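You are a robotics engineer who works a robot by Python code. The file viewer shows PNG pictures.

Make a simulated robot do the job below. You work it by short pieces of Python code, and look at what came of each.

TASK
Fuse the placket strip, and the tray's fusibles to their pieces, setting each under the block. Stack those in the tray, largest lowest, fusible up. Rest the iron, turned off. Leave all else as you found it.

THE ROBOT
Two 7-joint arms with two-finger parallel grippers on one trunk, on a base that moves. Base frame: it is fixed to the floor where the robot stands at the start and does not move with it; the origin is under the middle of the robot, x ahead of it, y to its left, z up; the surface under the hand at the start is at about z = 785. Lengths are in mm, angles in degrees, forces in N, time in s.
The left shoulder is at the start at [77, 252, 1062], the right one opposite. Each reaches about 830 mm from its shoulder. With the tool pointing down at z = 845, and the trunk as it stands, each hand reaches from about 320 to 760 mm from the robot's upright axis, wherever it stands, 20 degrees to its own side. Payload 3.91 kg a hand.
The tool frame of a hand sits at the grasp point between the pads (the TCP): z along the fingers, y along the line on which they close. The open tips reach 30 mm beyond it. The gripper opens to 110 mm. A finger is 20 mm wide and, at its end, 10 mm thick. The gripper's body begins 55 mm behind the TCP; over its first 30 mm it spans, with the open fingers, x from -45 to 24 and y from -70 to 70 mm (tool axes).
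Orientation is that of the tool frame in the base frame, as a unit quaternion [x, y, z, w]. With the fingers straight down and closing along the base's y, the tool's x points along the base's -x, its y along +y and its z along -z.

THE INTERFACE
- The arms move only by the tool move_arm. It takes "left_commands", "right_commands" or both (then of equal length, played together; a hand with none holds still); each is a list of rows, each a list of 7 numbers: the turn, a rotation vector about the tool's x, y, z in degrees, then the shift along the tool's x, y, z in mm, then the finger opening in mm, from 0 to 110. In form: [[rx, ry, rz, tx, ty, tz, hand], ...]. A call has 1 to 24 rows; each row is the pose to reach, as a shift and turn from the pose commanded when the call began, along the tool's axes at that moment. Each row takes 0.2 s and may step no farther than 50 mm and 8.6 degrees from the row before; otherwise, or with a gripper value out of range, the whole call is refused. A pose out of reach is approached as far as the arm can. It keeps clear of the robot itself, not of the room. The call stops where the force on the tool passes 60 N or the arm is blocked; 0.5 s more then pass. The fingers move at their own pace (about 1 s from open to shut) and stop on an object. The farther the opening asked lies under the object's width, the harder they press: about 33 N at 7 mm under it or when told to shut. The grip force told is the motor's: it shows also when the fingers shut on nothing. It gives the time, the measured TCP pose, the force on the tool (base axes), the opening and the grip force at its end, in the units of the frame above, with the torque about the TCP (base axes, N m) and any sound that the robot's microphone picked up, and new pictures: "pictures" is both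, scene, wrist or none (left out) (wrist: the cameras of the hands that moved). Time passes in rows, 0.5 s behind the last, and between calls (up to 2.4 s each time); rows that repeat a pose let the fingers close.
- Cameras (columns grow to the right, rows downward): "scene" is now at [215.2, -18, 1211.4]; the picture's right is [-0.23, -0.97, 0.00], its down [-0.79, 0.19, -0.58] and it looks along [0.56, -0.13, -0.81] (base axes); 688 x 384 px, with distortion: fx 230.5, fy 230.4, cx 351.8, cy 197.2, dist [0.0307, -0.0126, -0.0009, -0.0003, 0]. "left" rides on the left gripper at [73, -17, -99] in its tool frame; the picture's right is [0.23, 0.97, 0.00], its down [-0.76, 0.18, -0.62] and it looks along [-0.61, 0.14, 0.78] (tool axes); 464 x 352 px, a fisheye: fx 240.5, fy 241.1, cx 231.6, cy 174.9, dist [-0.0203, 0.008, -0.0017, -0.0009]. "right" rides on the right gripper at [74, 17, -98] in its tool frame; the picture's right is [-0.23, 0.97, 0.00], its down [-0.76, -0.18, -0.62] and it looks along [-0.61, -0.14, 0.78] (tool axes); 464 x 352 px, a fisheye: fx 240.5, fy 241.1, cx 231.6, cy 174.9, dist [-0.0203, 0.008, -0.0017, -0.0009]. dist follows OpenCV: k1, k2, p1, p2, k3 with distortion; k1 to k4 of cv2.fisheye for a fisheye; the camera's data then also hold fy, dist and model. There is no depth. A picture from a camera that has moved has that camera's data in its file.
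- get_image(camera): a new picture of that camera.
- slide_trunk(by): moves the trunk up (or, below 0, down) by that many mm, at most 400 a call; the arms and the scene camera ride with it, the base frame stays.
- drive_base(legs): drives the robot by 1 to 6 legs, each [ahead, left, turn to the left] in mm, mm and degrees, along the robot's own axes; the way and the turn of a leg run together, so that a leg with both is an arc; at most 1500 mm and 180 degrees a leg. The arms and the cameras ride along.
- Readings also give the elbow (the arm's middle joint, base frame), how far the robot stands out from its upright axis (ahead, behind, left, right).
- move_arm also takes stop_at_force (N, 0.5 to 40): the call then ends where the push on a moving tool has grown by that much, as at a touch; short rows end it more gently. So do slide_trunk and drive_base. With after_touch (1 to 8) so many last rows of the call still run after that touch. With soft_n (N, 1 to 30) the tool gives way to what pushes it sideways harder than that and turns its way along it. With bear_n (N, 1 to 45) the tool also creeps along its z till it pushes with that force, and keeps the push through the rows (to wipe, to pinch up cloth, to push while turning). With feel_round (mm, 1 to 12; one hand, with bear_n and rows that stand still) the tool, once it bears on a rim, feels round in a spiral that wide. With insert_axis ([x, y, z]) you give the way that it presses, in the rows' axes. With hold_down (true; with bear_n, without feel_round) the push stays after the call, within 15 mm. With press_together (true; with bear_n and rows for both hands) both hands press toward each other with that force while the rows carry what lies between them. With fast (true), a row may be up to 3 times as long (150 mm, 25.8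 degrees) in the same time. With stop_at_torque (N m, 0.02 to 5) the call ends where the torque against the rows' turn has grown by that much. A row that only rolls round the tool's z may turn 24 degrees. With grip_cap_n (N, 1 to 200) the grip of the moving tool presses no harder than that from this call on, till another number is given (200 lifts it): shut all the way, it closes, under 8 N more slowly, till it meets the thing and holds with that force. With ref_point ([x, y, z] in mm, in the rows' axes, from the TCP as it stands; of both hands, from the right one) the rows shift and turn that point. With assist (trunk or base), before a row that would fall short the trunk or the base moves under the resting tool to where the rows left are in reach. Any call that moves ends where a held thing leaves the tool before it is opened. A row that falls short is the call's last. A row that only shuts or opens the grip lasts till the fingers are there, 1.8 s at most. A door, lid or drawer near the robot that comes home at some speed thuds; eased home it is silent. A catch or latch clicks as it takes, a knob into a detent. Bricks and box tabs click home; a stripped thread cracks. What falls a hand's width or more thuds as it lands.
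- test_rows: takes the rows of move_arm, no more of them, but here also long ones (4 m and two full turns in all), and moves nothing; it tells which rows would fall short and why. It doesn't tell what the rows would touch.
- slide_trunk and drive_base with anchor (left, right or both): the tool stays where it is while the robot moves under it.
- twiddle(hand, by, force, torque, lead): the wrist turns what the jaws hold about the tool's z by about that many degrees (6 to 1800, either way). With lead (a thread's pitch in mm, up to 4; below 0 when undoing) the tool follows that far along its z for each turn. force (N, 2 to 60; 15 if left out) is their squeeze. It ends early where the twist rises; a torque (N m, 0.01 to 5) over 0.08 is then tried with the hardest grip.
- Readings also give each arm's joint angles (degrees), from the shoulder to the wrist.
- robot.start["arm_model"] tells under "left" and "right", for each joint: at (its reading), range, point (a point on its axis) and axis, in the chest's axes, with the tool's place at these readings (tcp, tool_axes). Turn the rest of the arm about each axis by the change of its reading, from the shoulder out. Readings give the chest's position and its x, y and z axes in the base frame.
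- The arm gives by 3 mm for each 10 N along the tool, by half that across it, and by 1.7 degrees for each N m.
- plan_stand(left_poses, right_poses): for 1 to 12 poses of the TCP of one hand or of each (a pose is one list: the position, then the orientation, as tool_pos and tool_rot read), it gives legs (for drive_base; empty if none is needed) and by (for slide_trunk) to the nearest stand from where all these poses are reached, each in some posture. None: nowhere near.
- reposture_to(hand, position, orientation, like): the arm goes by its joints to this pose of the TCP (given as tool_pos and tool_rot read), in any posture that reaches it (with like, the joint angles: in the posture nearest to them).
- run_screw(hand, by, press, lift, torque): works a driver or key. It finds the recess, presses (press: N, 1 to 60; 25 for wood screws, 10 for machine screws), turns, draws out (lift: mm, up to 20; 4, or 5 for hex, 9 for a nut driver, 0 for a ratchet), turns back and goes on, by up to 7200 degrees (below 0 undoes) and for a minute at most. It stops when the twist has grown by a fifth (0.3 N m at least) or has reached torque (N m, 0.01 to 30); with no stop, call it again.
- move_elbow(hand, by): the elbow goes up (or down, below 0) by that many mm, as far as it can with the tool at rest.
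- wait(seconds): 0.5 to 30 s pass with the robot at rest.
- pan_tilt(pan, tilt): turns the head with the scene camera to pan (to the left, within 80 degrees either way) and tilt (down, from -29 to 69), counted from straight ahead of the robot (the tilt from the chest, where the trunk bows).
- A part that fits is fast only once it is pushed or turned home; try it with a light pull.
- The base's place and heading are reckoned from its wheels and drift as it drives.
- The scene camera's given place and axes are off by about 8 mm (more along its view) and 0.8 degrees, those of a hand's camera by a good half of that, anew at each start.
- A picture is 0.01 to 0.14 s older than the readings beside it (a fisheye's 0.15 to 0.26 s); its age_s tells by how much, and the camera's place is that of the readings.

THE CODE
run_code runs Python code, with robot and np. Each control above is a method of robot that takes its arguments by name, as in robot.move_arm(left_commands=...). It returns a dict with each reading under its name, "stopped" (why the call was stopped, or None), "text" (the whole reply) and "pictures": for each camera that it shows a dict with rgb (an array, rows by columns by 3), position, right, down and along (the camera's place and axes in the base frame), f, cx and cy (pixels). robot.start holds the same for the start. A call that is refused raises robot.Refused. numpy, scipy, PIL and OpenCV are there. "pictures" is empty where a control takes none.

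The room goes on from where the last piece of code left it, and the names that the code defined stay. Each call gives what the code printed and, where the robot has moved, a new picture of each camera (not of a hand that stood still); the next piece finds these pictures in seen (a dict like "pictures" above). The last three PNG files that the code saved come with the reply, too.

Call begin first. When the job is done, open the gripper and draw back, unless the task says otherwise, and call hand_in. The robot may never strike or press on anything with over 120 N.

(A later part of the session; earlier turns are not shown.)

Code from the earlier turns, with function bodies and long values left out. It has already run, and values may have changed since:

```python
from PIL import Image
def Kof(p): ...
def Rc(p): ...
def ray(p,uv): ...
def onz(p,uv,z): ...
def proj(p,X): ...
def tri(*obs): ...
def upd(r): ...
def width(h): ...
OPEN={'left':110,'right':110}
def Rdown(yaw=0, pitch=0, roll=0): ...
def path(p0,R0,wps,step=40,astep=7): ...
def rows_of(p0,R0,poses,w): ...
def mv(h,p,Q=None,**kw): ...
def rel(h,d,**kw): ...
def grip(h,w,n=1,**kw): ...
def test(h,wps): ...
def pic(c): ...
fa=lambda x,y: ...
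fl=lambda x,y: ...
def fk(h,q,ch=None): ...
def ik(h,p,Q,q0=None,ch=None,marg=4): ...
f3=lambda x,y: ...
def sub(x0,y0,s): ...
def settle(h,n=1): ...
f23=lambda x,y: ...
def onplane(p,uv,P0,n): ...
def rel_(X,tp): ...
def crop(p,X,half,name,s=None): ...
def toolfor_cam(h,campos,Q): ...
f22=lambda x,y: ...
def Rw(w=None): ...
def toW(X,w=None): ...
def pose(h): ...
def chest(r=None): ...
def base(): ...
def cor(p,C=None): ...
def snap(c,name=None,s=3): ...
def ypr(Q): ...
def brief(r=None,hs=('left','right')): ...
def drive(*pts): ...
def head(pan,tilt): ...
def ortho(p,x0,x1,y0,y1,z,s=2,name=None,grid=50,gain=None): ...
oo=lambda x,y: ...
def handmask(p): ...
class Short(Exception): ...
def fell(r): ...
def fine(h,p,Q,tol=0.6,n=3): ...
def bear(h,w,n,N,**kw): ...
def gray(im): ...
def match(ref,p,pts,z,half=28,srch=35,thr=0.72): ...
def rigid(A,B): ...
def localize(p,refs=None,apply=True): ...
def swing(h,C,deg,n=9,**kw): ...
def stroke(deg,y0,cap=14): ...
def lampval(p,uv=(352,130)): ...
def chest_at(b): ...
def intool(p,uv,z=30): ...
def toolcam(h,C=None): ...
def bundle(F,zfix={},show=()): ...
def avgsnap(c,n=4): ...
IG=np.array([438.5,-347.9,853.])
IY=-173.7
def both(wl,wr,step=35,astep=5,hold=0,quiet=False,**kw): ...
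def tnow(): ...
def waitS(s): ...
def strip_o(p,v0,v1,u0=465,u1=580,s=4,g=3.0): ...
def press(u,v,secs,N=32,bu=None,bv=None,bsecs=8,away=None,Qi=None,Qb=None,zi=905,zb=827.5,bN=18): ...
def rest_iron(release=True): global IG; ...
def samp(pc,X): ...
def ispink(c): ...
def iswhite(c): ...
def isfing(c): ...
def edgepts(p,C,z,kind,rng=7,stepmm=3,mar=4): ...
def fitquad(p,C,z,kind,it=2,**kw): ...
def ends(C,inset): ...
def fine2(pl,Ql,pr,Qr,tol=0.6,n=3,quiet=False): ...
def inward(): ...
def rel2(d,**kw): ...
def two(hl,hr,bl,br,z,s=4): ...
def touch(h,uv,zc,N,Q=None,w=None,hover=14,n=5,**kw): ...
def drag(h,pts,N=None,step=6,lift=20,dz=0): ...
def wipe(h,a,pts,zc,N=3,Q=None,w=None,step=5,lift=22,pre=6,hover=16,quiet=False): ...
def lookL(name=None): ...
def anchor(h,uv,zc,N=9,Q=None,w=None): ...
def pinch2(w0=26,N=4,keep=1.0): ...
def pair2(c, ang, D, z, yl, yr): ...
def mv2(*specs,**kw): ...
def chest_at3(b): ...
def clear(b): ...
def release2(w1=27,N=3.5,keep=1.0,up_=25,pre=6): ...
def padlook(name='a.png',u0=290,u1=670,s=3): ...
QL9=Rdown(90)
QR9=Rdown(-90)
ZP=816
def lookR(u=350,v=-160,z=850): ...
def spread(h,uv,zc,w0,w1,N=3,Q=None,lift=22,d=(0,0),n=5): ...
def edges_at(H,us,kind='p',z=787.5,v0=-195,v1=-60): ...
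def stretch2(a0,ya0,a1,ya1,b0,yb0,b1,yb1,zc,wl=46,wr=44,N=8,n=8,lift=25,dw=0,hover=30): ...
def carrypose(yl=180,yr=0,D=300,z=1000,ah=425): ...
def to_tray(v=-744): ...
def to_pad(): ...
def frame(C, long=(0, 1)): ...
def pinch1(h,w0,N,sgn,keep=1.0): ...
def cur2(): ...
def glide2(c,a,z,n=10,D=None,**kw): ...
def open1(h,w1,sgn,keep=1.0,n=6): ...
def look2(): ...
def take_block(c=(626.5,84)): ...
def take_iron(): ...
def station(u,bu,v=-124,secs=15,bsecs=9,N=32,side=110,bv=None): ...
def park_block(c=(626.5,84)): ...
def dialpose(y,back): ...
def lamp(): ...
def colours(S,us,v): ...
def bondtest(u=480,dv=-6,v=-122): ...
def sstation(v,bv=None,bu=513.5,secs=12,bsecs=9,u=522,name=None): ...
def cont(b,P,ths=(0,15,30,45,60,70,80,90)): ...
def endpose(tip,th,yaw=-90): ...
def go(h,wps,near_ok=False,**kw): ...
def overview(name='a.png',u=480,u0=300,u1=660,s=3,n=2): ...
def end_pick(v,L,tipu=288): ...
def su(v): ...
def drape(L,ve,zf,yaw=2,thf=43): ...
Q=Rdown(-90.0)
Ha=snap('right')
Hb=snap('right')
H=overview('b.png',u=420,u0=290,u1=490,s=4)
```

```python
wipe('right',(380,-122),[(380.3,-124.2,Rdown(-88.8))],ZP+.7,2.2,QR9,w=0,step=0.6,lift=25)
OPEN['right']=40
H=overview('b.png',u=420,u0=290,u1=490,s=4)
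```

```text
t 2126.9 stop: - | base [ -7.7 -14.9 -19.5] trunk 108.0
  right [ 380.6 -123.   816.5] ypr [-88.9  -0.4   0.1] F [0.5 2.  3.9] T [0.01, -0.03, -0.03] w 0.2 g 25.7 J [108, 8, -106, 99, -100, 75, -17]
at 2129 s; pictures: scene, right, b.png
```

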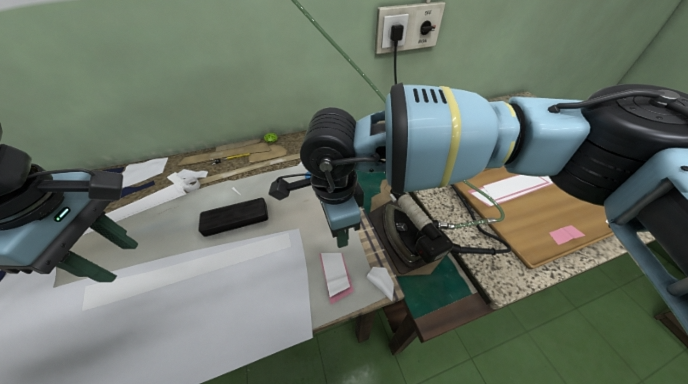

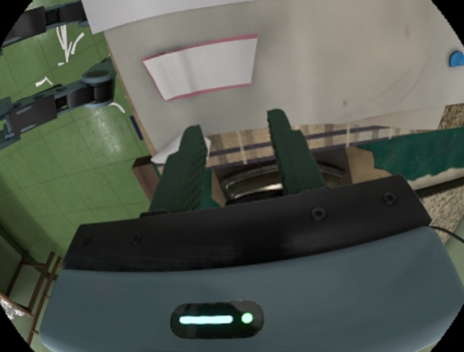

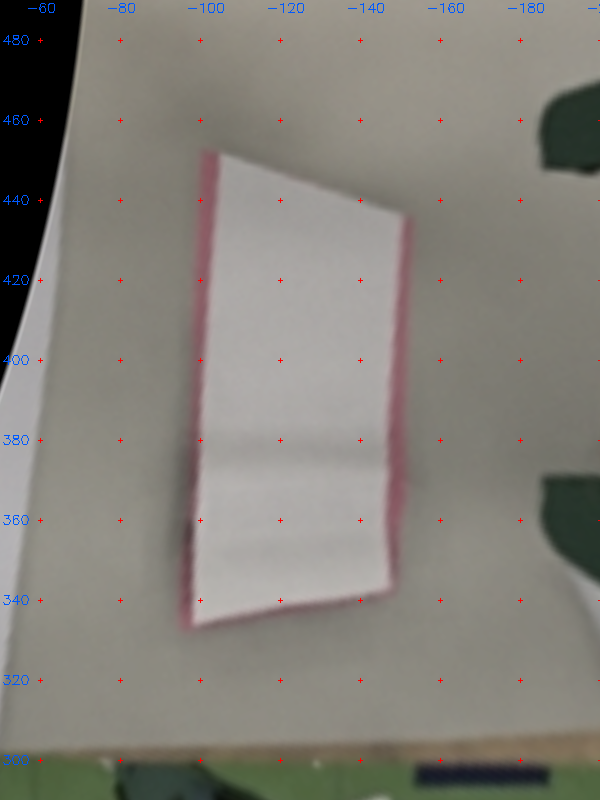

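```python
wipe('right',(408,-124),[(406.3,-124)],ZP+.7,2.2,QR9,w=0,step=0.6,lift=25)
OPEN['right']=40
H=overview(None,u=420)
go('right',[([380,-200,1020],Rdown(-60)),([302,-333,1060],Rdown(-20))],quiet=True,hold=1)
S=avgsnap('scene',3)
Image.fromarray(np.hstack([ortho(h,310,470,-170,-80,788,5,grid=20) for h in (H,S)])).save('b.png')
```

```text
t 2133.3 stop: - | base [ -7.7 -14.9 -19.5] trunk 108.0
  right [ 406.8 -122.9  817. ] ypr [-89.8  -0.1   0.1] F [ 1.2 -0.   2.5] T [0.0, -0.05, -0.03] w 0.0 g 25.9 J [108, 6, -105, 92, -99, 75, -21]
at 2138 s; pictures: scene, right, b.png
```

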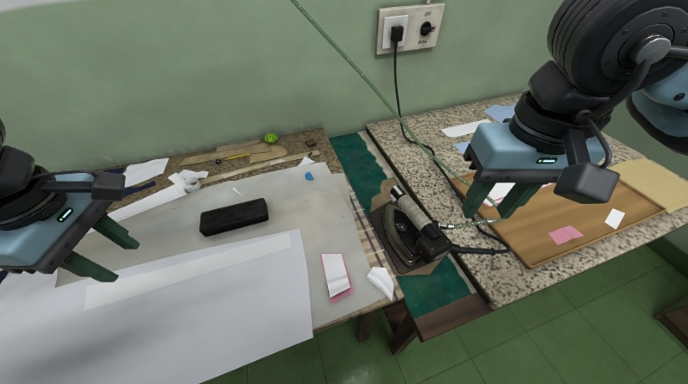

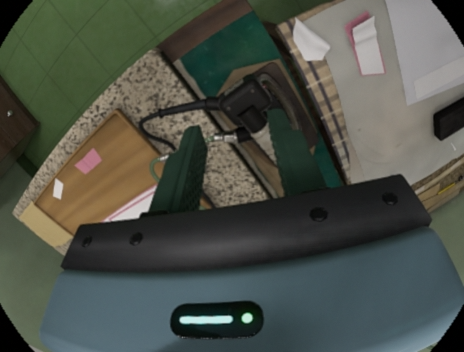

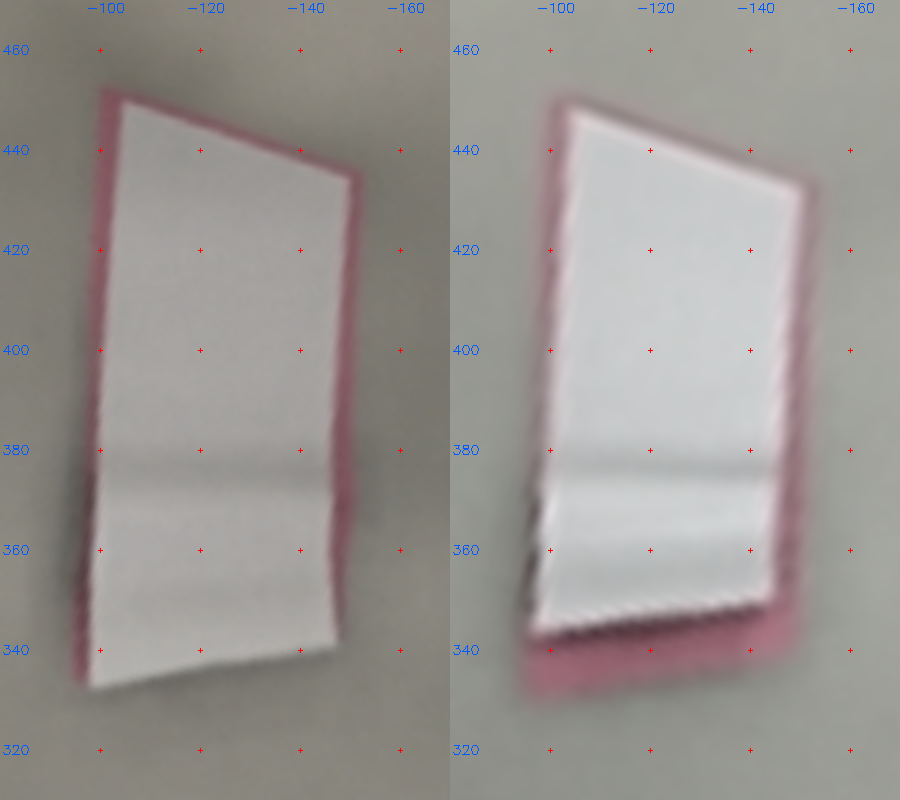

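```python
OPEN['left']=88
go('left',[([560,130,960],QL9),([626,84,920],QL9)],quiet=True,hold=1)
OPEN['right']=54
go('right',[([400,-340,1010],Rdown(-95)),([440,-347,960],Rdown(IY))],quiet=True,hold=2)
HL=snap('left'); HR=snap('right')
Image.fromarray(np.hstack([ortho(HL,540,720,-20,190,820,3,grid=20),ortho(HR,340,520,-440,-240,870,3,grid=20)])).save('a.png')
print(IG)
```

```text
[ 438.5 -348.   855.1]
at 2146 s; pictures: scene, right, left, a.png
```

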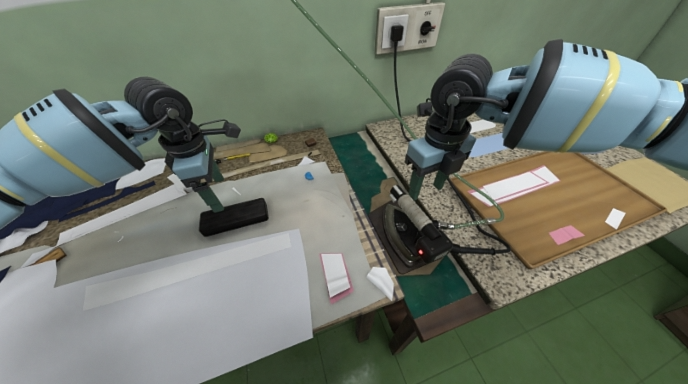

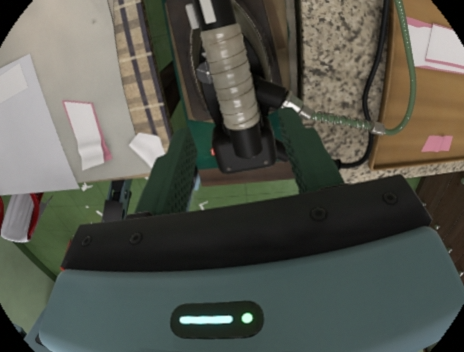

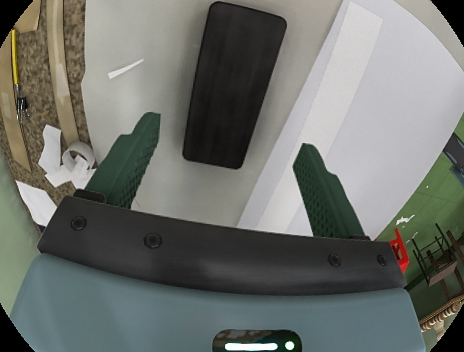

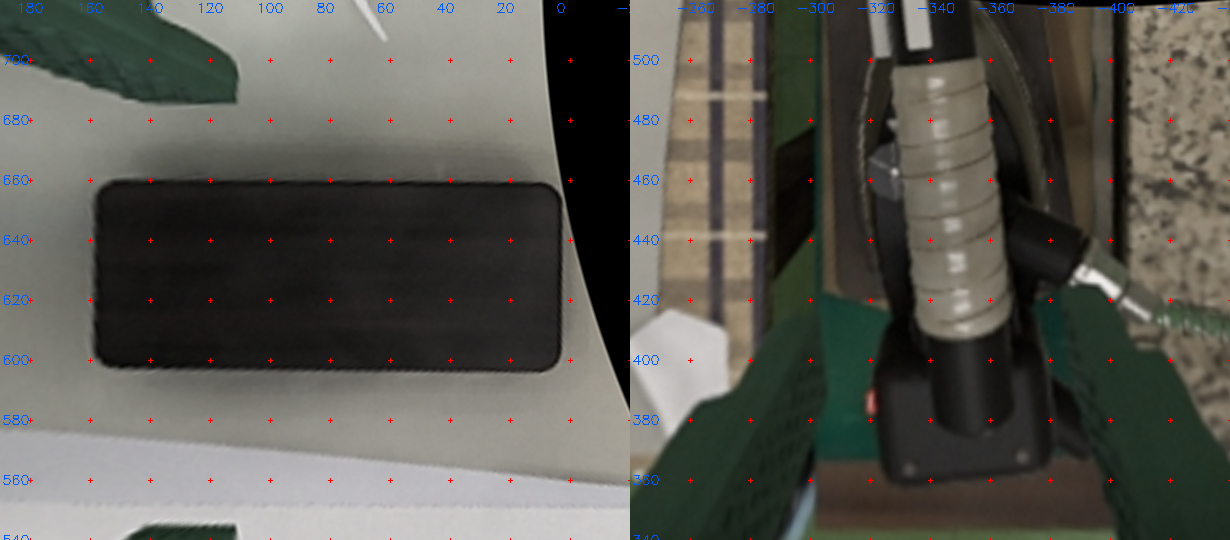

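```python
take_block((627.5,82))
take_iron()
print(width('right'),pose('right')[0])
station(398,393,v=-124,secs=12)
S=avgsnap('scene',2)
ortho(S,290,490,-200,-50,787.5,4,'b.png',grid=20);
```

```text
t 2149.1 stop: - | base [ -7.7 -14.9 -19.5] trunk 108.0
  left [628.1  83.4 823.1] ypr [90.2  0.1 -0.1] F [-0.3  0.1  0.2] T [0.09, 0.09, 0.0] w 65.6 g 33.1 J [92, 44, -76, 81, -106, 85, -34]
t 2152.7 stop: - | base [ -7.7 -14.9 -19.5] trunk 108.0
  left [399.5 110.8 879.8] ypr [-179.9    0.1   -0.1] F [-0.2  0.3 -2.9] T [-0.01, 0.01, 0.01] w 65.6 g 32.4 J [82, 63, -69, 137, -107, 94, 90]
t 2155.5 stop: - | base [ -7.7 -14.9 -19.5] trunk 108.0
  right [ 439.4 -347.7  854.2] ypr [-173.7   -0.    -0.1] F [ 0.3 -0.7 -0.8] T [0.02, 0.02, -0.02] w 54.1 g 0.1 J [111, 32, -100, 91, -95, 77, 34]
t 2156.7 stop: - | base [ -7.7 -14.9 -19.5] trunk 108.0
  right [ 438.6 -347.7  854.5] ypr [-173.7   -0.    -0.1] F [ 0.4 -1.8  0.4] T [-0.01, 0.02, 0.01] w 30.9 g 32.7 J [111, 32, -100, 91, -95, 77, 34]
t 2159.1 stop: - | base [ -7.7 -14.9 -19.5] trunk 108.0
  right [ 443.2 -345.9  974.5] ypr [-173.3   -0.1    0. ] F [  0.9   0.8 -20.7] T [0.14, -0.12, 0.24] w 30.9 g 33.1 J [122, 33, -95, 94, -85, 88, 34]
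30.9 [ 443.2 -345.9  974.5]
t 2167.8 stop: - | base [ -7.7 -14.9 -19.5] trunk 108.0
  right [ 398.3 -129.1  905.3] ypr [179.9  -0.    0.3] F [ 2.  -1.9  6.7] T [-0.28, 0.17, 0.49] w 30.9 g 33.1 J [117, 9, -99, 100, -91, 82, 71]
t 2182.0 stop: - | base [ -7.7 -14.9 -19.5] trunk 108.0
  left [ 394.5 -124.   823.2] ypr [179.9   0.1  -0.2] F [-0.7  4.5 13. ] T [0.1, -0.03, 0.01] w 65.6 g 33.2 J [86, 19, -79, 106, -117, 98, 101]
iron 12.0 s, change-over 2.6 s, block 9.0 s
at 2191 s; pictures: scene, right, left, b.png
```

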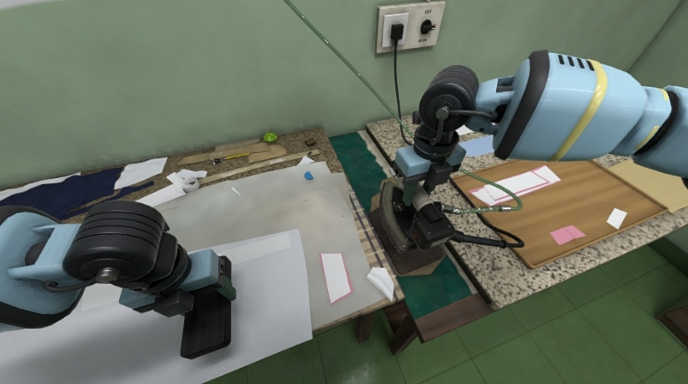

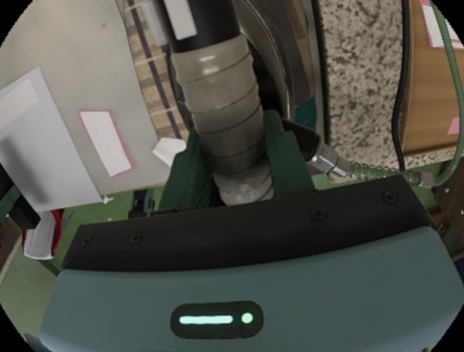

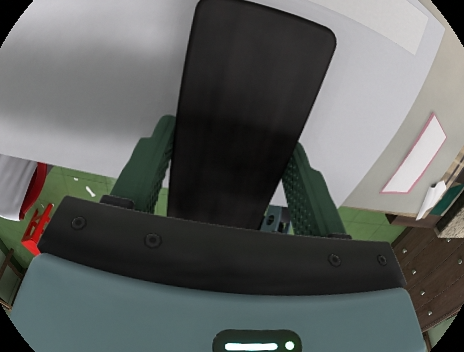

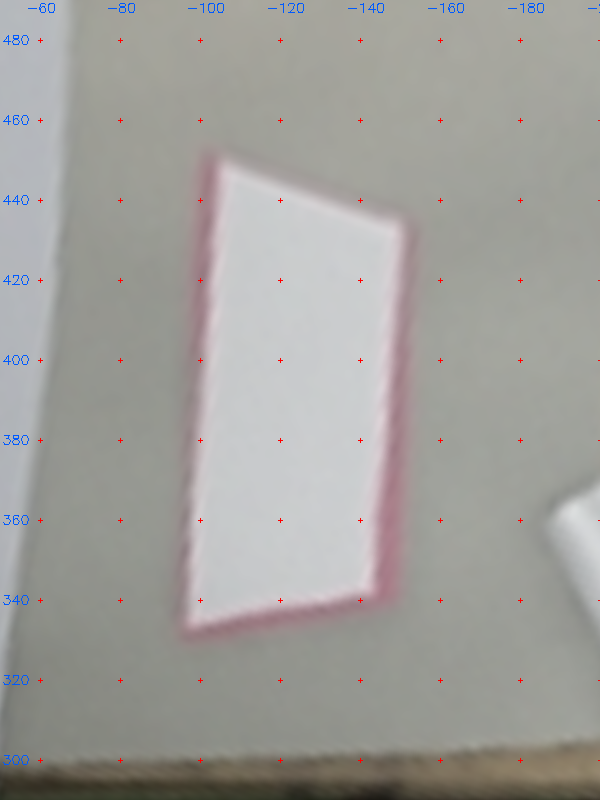

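```python
rest_iron()
park_block()
go('left',[([448,178,1000],Rdown(70))],quiet=True); grip('left',40,1)
go('right',[([420,-300,1000],Rdown(-130)),([410,-180,960],QR9)],quiet=True)
OPEN['right']=0
wipe('right',(400,-124),[(385,-124)],ZP+.7,2.2,QR9,w=0,step=2,lift=25)
OPEN['right']=40
H=overview('b.png',u=400,u0=270,u1=470,s=4)
PP,n=fitquad(H,[(438,-100),(420,-153),(326,-149),(316,-95)],787.5,'p'); print(PP,n)
```

```text
t 2193.5 stop: - | base [ -7.7 -14.9 -19.5] trunk 108.0
  right [ 438.2 -347.8  867.6] ypr [-173.4    0.3   -0.1] F [  0.4   0.9 -21.1] T [-0.12, -0.02, 0.18] w 30.9 g 33.2 J [113, 33, -100, 92, -93, 79, 34]
t 2195.0 stop: stopped in row 1 (right hand): the force on the tool changed by as much as was asked; the commanded pose now l | base [ -7.8 -14.9 -19.5] trunk 108.0
  right [ 442.7 -347.1  856.5] ypr [-173.9   -0.6   -0.1] F [  1.2   0.9 -18.7] T [-0.09, -0.08, 0.23] w 30.9 g 32.9 J [112, 32, -100, 92, -94, 77, 34]
t 2196.2 stop: - | base [ -7.7 -14.9 -19.5] trunk 108.0
  right [ 442.8 -347.2  856.2] ypr [-173.8   -0.6   -0.2] F [  1.   -0.5 -11.6] T [-0.01, -0.0, 0.18] w 30.9 g 32.7 J [112, 32, -100, 91, -94, 77, 34]
t 2198.9 stop: - | base [ -7.7 -14.9 -19.5] trunk 108.0
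  right [ 442.7 -348.5  855.2] ypr [-173.9   -0.5   -0.1] F [ 0.  -0.2 -1.9] T [0.0, 0.0, 0.03] w 56.3 g 0.1 J [112, 32, -100, 91, -94, 77, 34]
t 2205.9 stop: stopped in row 1 (left hand): the force on the tool changed by as much as was asked; the commanded pose now li | base [ -7.7 -14.9 -19.5] trunk 108.0
  left [627.5  83.8 822.1] ypr [89.8 -0.   0. ] F [ 0.7 -0.1 -2.6] T [-0.02, 0.02, 0.0] w 65.6 g 32.7 J [92, 44, -75, 82, -107, 86, -35]
t 2206.6 stop: - | base [ -7.7 -14.9 -19.5] trunk 108.0
  left [627.4  83.  823. ] ypr [89.8 -0.   0. ] F [-0.3  0.2 -0.5] T [0.01, -0.02, 0.0] w 87.3 g 0.0 J [92, 44, -75, 82, -107, 86, -35]
t 2209.8 stop: - | base [ -7.7 -14.9 -19.5] trunk 108.0
  left [444.4 176.6 998.3] ypr [70.2  0.2 -0.1] F [ 0.2 -0.4 -0.1] T [0.02, 0.0, 0.0] w 40.7 g 0.0 J [99, 75, -62, 132, -86, 102, -34]
t 2218.4 stop: - | base [ -7.7 -14.9 -19.5] trunk 108.0
  right [ 384.  -123.2  816.5] ypr [-89.8   0.1  -0.1] F [0.4 0.7 1.6] T [0.01, -0.03, -0.01] w 0.0 g 20.9 J [106, 8, -103, 97, -102, 77, -18]
[[ 438. -100.]
 [ 420. -153.]
 [ 326. -149.]
 [ 316.  -95.]] [2, 0, 1, 1]
at 2220 s; pictures: scene, right, left, b.png
```

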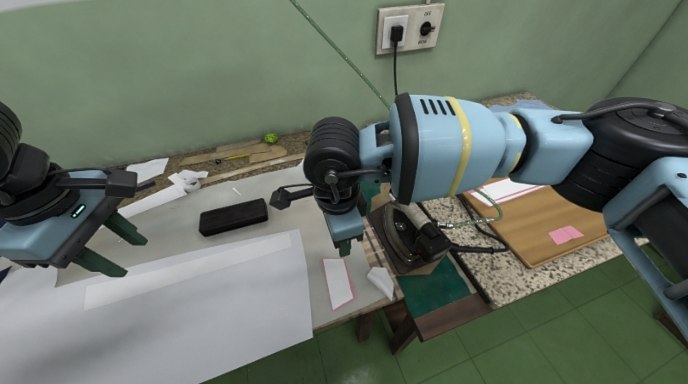

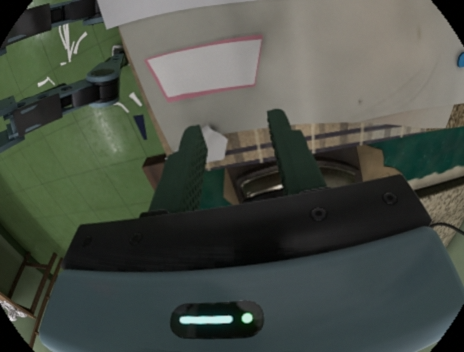

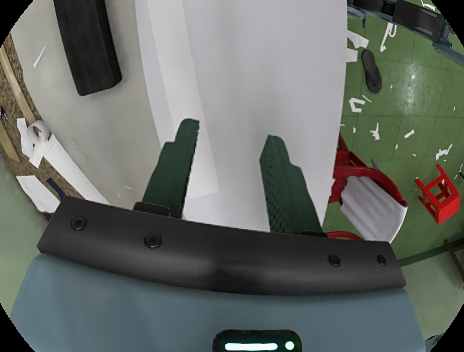

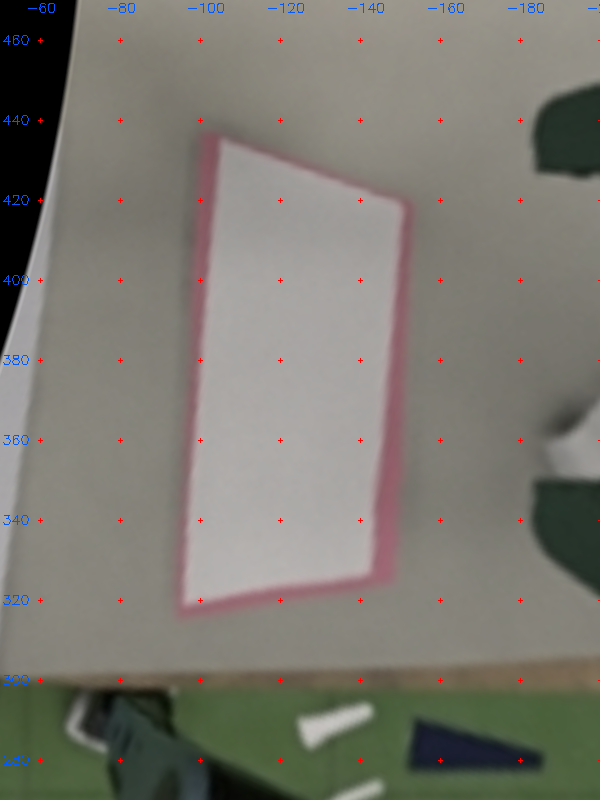

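```python
wipe('right',(398,-125),[(341,-124,Rdown(-87.5))],ZP+.7,3,QR9,w=0,step=4.5,lift=25)
OPEN['right']=40
H=overview('b.png',u=370,u0=230,u1=430,s=4)
import dis,io
b=io.StringIO(); 
print([ (i.argrepr) for i in dis.get_instructions(end_pick) if i.opname.startswith(('LOAD','BINARY','STORE','KW'))])
```

```text
t 2226.6 stop: - | base [ -7.7 -14.9 -19.5] trunk 108.0
  right [ 342.4 -123.6  817. ] ypr [-88.    0.2   0.2] F [1.5 0.7 2.7] T [0.04, -0.03, 0.03] w 0.3 g 25.9 J [105, 11, -104, 107, -106, 79, -12]
['44', 'OPEN', "'right'", '', '40', 'OPEN', "'left'", '', 'both + NULL', '(445, 175, 1000)', 'QL9', '(400, -300, 1000)', 'QR9', 'True', "('quiet',)", 'drive + NULL', '(-110, -10, -20)', '(-200, -40, 0)', '(-300, -130, 0)', 'snap + NULL', "'scene'", 'S', 'localize + NULL', 'S', 'print + NULL', 'base + NULL', 'go + NULL', "'right'", '(200, -200, 950)', 'Rdown + NULL', '-90', '0', '20', 'endpose + NULL', '245', 'v', '850', '45', 'endpose + NULL', '250', 'v', '817', '60', '1', 'True', "('hold', 'quiet')", 'snap + NULL', "'right'", 'H', 'up + NULL', 'H', "'b.png'", '2', 'go + NULL', "'right'", 'endpose + NULL', 'tipu', '38', '-', 'v', '795', '60', 'endpose + NULL', 'tipu, v', '792', '60', '10', '1', '5', "('step', 'hold', 'stop_at_force')", 'r, r', "'stopped'", '', '', 'go + NULL', "'right'", 'endpose + NULL', 'tipu, v', '794', '60', '20', '1', 'True', "('w', 'hold', 'quiet')", 'grip + NULL', "'right'", '0', '3', 'width + NULL', "'right'", '0.7', '', 'go + NULL', "'right'", 'endpose + NULL', '295', 'v', '850', '58', 'endpose + NULL', '320', 'v', '8', '-', '850', 'L', '0.35', '*', '+', '50', 'endpose + NULL', '320', 'v', '20', '-', '820', 'L', '+', '40', 'endpose + NULL', '280', 'v', '40', '-', '850', 'L', '+', '36', '22', '4', '1', 'True', "('step', 'astep', 'hold', 'quiet')",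 'go + NULL', "'right'", 'endpose + NULL', '130', '-200', 'max + NULL', '850', 'L', '+', '1000', '25', '20', '4', 'True', "('step', 'astep', 'quiet')", 'go + NULL', "'right'", 'endpose + NULL', '130', '-230', 'max + NULL', '850', 'L', '+', '1000', '22', '-45', 'endpose + NULL', '120', '-230', 'max + NULL', '850', 'L', '+', '1000', '22', '0', '20', '5', '1', "('step', 'astep', 'hold')"]
at 2229 s; pictures: scene, right, b.png
```

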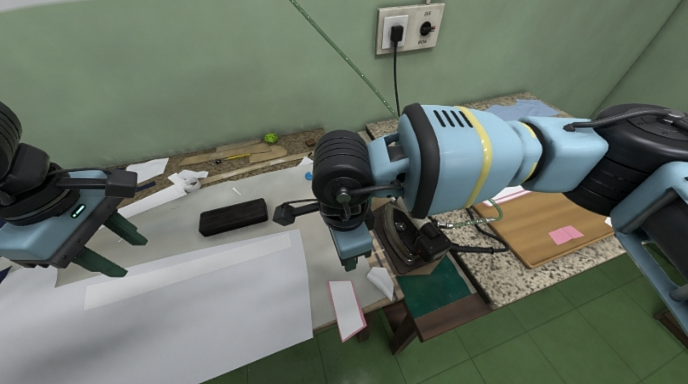

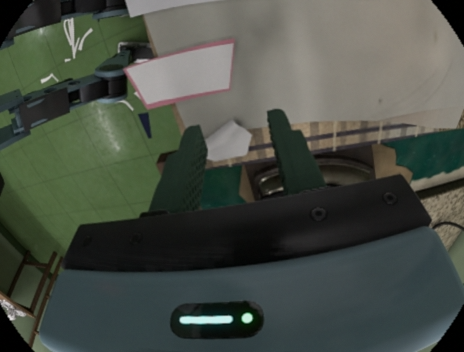

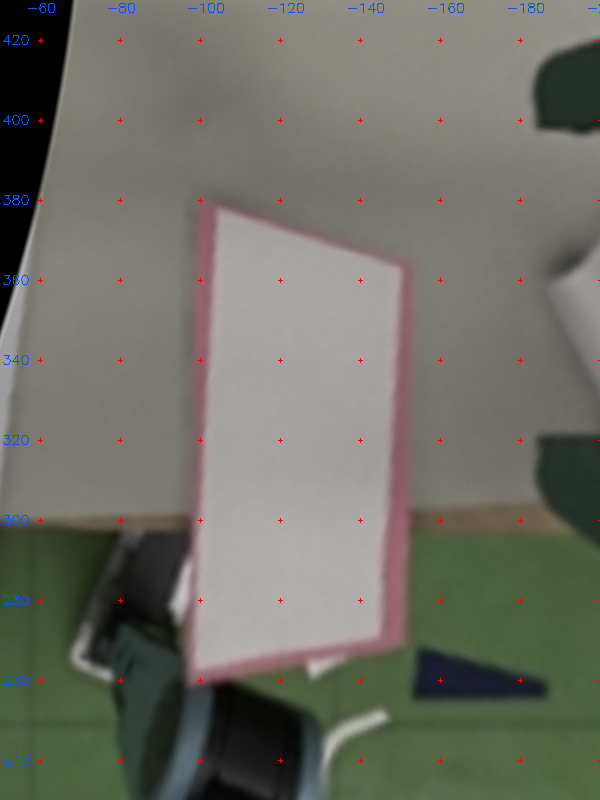

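```python
end_pick(-124,84)
S=snap('scene'); H=snap('right')
```

```text
t 2234.7 stop: - | base [-303.3 -134.     0.9] trunk 105.0
  left [  58.6  207.5 1000.3] ypr [110.    0.2  -0. ] F [ 0.6  0.4 -1. ] T [0.01, -0.05, 0.01] w 40.7 g 0.1 J [99, 75, -62, 132, -86, 102, -15]
  right [ 179.9 -256.3  998.9] ypr [-69.6  -0.    0. ] F [ 0.  -0.3  0.8] T [0.04, 0.02, 0.02] w 43.9 g 0.0 J [120, 34, -88, 105, -86, 94, -38]
localize: 58/72, rms 1.8, turn -0.57, shift [ 2.8 -5.8] at [ 562.2 -145.1]
[-300.4 -131.3    0.3]
t 2240.5 stop: - | base [-300.6 -131.5    0.3] trunk 105.0
  right [ 259.9 -123.4  805.7] ypr [-90.3  -0.5  60.1] F [ 0.2  0.6 -0.4] T [0.03, -0.02, 0.0] w 43.9 g 0.0 J [108, 3, -125, 93, -164, 78, 33]
t 2242.1 stop: - | base [-300.6 -131.5    0.3] trunk 105.0
  right [ 260.6 -122.6  808.8] ypr [-90.1   0.4  59.6] F [-0.  -0.   0.1] T [-0.0, 0.04, 0.0] w 2.0 g 32.8 J [108, 3, -125, 93, -162, 78, 32]
t 2251.8 stop: - | base [-300.6 -131.5    0.3] trunk 105.0
  right [ 120.2 -239.3 1029.3] ypr [ 0.1 -0.2 22. ] F [0.4 0.6 0.4] T [0.02, 0.01, 0.01] w 2.0 g 33.1 J [127, 46, -93, 121, -74, 70, -106]
at 2252 s; pictures: scene, right, left, b.png
```

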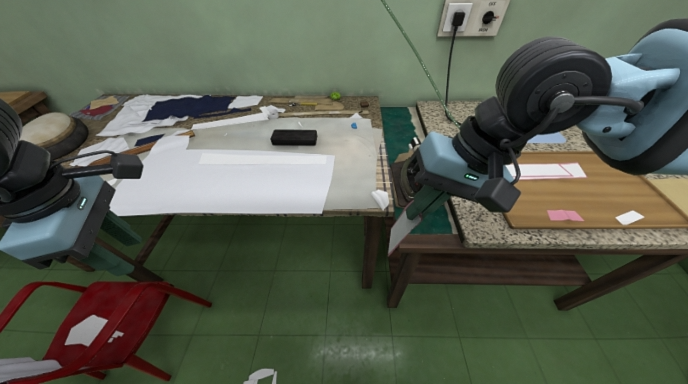

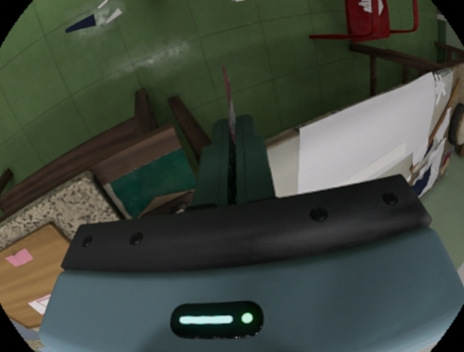

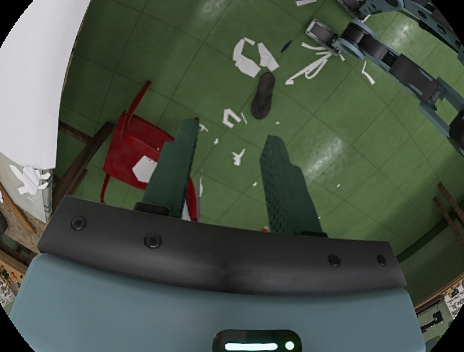

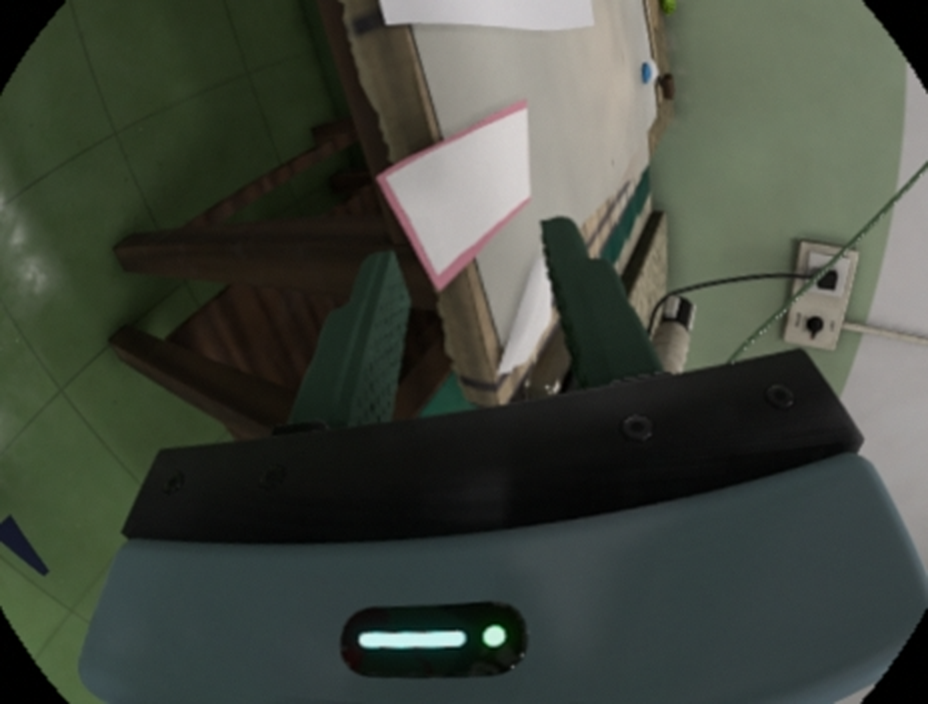

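```python
mv('left',[60,210,1000],QL9,quiet=True)
drive((-300,-680,0),(-112,-680,0)); S=avgsnap('scene',2); localize(S); print(base())
S=avgsnap('scene',2)
ortho(S,420,590,-960,-560,764,3,'b.png',grid=20);
```

```text
t 2259.8 stop: - | base [-106.2 -688.3    0.8] trunk 105.0
  left [ 248.8 -343.7 1000.4] ypr [90.6  0.2 -0.1] F [-0.6 -0.3  0.1] T [-0.04, -0.04, 0.01] w 40.7 g 0.0 J [98, 76, -61, 132, -86, 101, -34]
  right [ 314.5 -794.1 1028.9] ypr [ 0.1 -0.2 22.1] F [-0.2  0.6 -0.8] T [-0.02, -0.01, -0.03] w 2.0 g 33.3 J [127, 46, -93, 121, -74, 70, -106]
localize: 69/88, rms 1.7, turn -0.71, shift [ 1.1 -0.9] at [ 582.8 -397.7]
[-108.6 -680.7    0.1]
at 2260 s; pictures: scene, right, left, b.png
```

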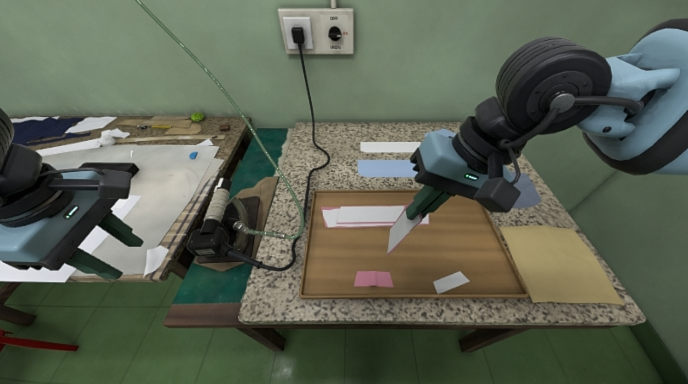

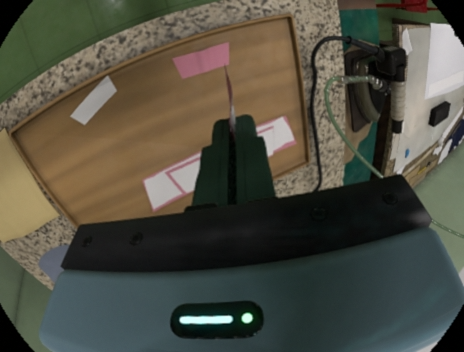

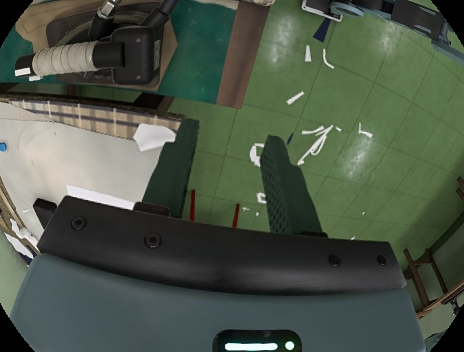

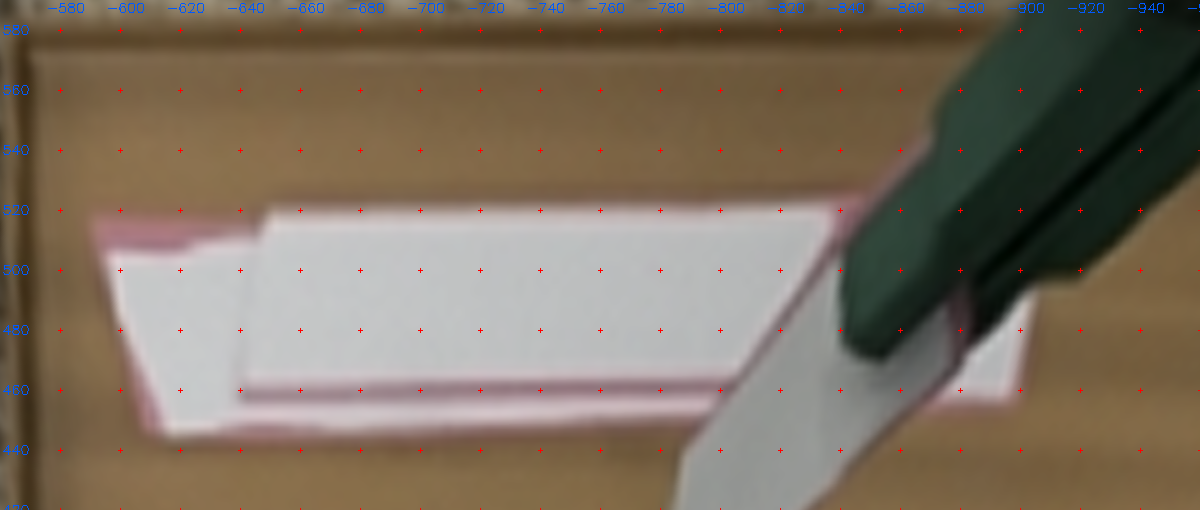

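```python
def lay(L,ve,zf,uc,yaw,pts):
    wps=[endpose((uc+0.02*(d*L-L/2),ve-d*L,zf+h),th,yaw) for h,d,th in pts]
    test('right',wps)
    go('right',wps[:1],step=18,astep=4,hold=3,quiet=True)
    go('right',wps[1:],step=8,astep=3,hold=2)
lay(84,-694,766,488,2.3,[(105,.5,30),(76,.5,30),(60,.69,37),(42,.84,42),(22,.93,43)])
H=avgsnap('right',2); S=avgsnap('scene',2)
Image.fromarray(np.vstack([ortho(h,420,560,-920,-560,765,3,grid=20) for h in (H,S)])).save('b.png')
```

```text
every row is in reach
t 2266.8 stop: - | base [-108.3 -680.7    0.1] trunk 105.0
  right [ 491.  -790.2  808.5] ypr [ 2.5 -0.1 42.8] F [-0.1 -0.3 -0. ] T [-0.02, 0.03, -0.03] w 2.0 g 33.4 J [93, 28, -85, 62, -62, 58, -166]
at 2267 s; pictures: scene, right, b.png
```

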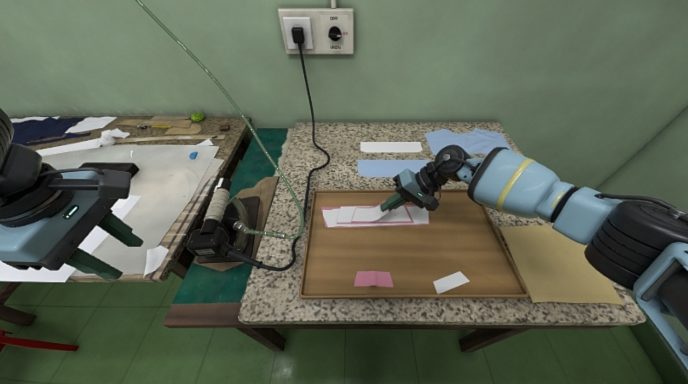

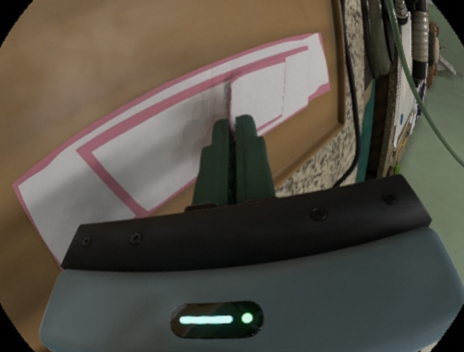

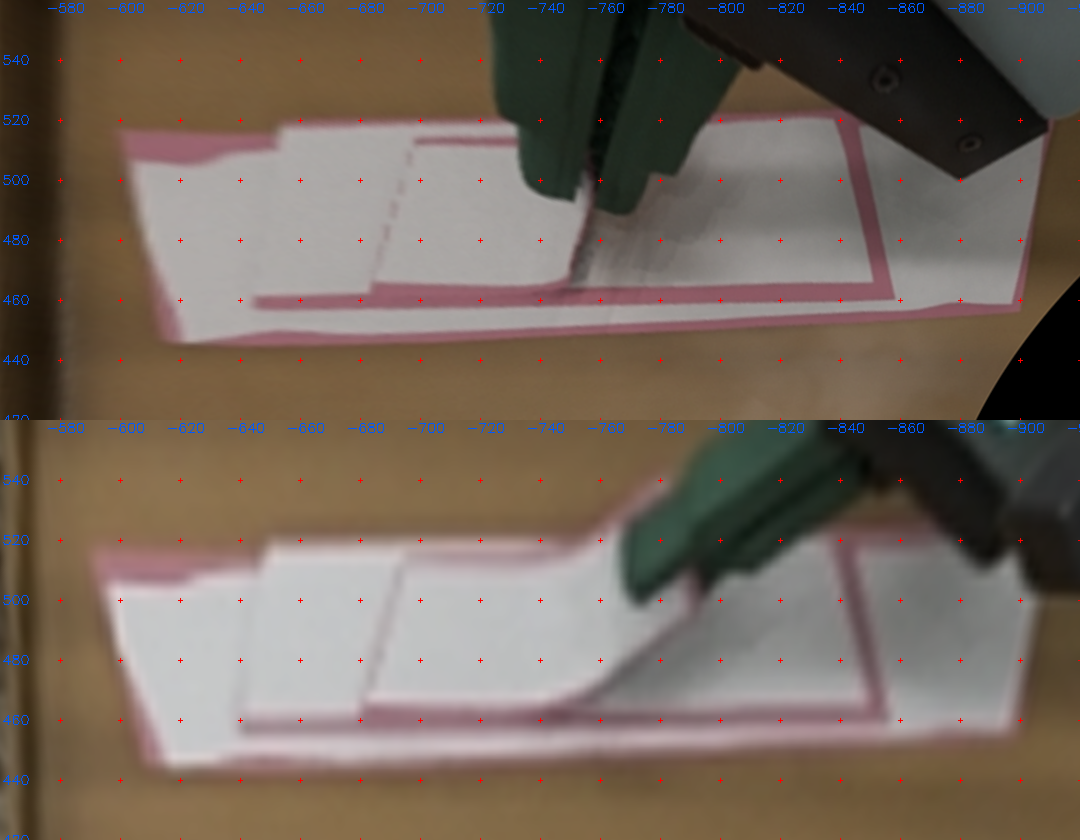

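```python
go('right',[endpose((489.5,-777,785),43,2.3)],step=3,hold=1,quiet=True)
grip('right',12,2)
go('right',[endpose((490,-786,794),41,2),endpose((490,-802,822),36,2),endpose((440,-820,900),10,0)],step=10,astep=4,quiet=True)
OPEN['right']=28
go('right',[([335,-738,905],Rdown(0))],hold=2,quiet=True)
H=avgsnap('right',2); S=avgsnap('scene',2)
ortho(S,420,560,-920,-560,765,3,'b.png',grid=20)
ortho(H,250,370,-820,-650,762,5,'a.png',grid=20)
C4,n=fitquad(H,[(320,-695),(318,-774),(282,-779),(284,-687)],762,'p'); print(C4,n)
```

```text
t 2268.6 stop: - | base [-108.4 -680.7    0.1] trunk 105.0
  right [ 490.6 -798.7  808.5] ypr [ 2.3 -0.3 43.4] F [-0.2 -0.   0. ] T [-0.03, 0.04, -0.02] w 11.9 g 0.0 J [93, 29, -84, 62, -61, 58, -167]
[[ 321.1 -695.2]
 [ 319.8 -772.6]
 [ 284.  -777.8]
 [ 285.8 -686.3]] [24, 10, 28, 10]
at 2274 s; pictures: scene, right, b.png, a.png
```

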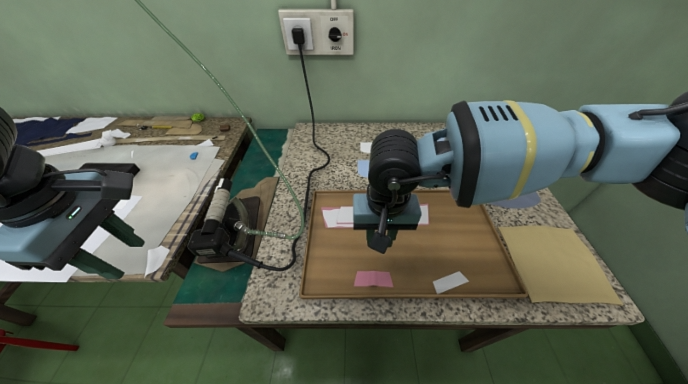

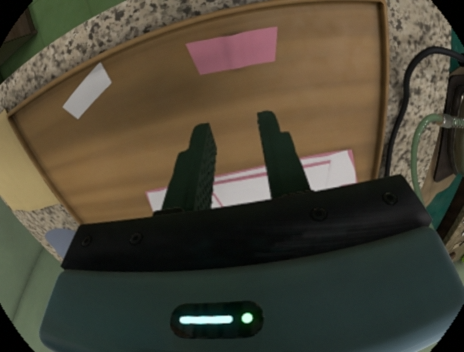

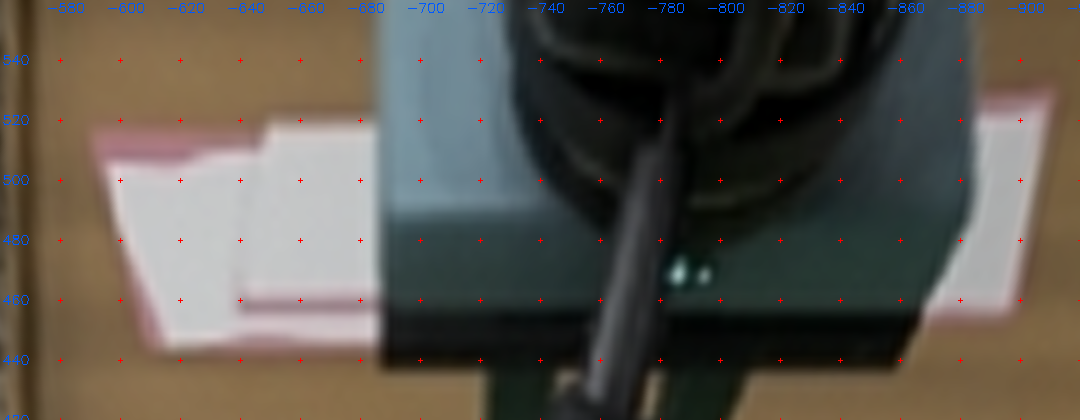

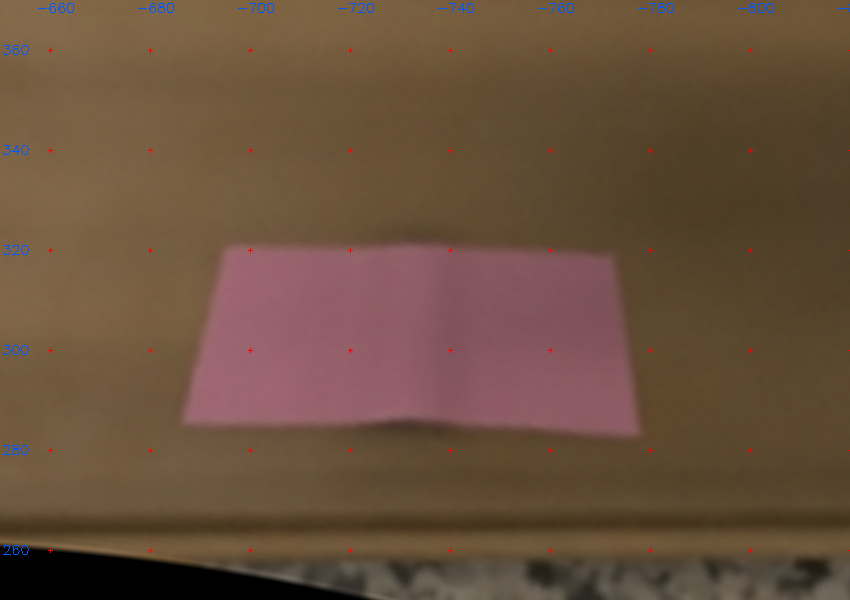

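```python
Q=Rdown(-1)
go('right',[([302.5,-745,840],Q),([302.5,-745,805],Q)],hold=1,quiet=True)
fine('right',[302.5,-745,795],Q,tol=1,n=2)
w=pinch1('right',28,4.5,+1); print(w)
H1=snap('right')
p0=pose('right')[0]
go('right',[(p0+[0,4,25],Q),(p0+[0,15,70],Q),(p0+[0,15,130],Q)],step=14,hold=2)
H2=snap('right')
go('right',[([285,-870,1060],Rdown(0))],step=22,quiet=True,hold=1)
S=avgsnap('scene',2)
ortho(S,250,590,-1080,-560,764,2,'b.png',grid=50)
Image.fromarray(np.hstack([h['rgb'][30:170,130:370] for h in (H1,H2)]).astype(np.uint8)).resize((1440,420),Image.BICUBIC).save('a.png')
```

```text
t 2275.9 stop: - | base [-108.3 -680.7    0.1] trunk 105.0
  right [ 302.9 -744.6  796.4] ypr [-0.7 -0.   0. ] F [-0.1  0.2 -0.5] T [0.01, -0.02, 0.03] w 27.8 g 0.0 J [111, 22, -112, 107, -103, 69, -90]
t 2277.5 stop: - | base [-108.4 -680.7    0.1] trunk 105.0
  right [ 303.  -744.2  791.2] ypr [-0.7 -0.   0. ] F [-0.4 -0.2  2.8] T [0.06, 0.01, 0.04] w 27.8 g 0.0 J [110, 21, -112, 107, -103, 68, -90]
t 2279.2 stop: - | base [-108.3 -680.7    0.1] trunk 105.0
  right [ 302.8 -729.6  791.3] ypr [-0.7 -0.1  0.2] F [-0.2 -0.8  2.4] T [-0.05, 0.01, 0.01] w 2.1 g 7.8 J [110, 19, -112, 106, -103, 69, -89]
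2.1
t 2281.9 stop: - | base [-108.4 -680.8    0.1] trunk 105.0
  right [ 303.2 -715.   920. ] ypr [-1.2 -0.   0.2] F [-0.1  0.3  0.2] T [0.03, -0.01, 0.0] w 2.1 g 8.3 J [122, 20, -102, 111, -89, 78, -88]
at 2285 s; pictures: scene, right, b.png, a.png
```

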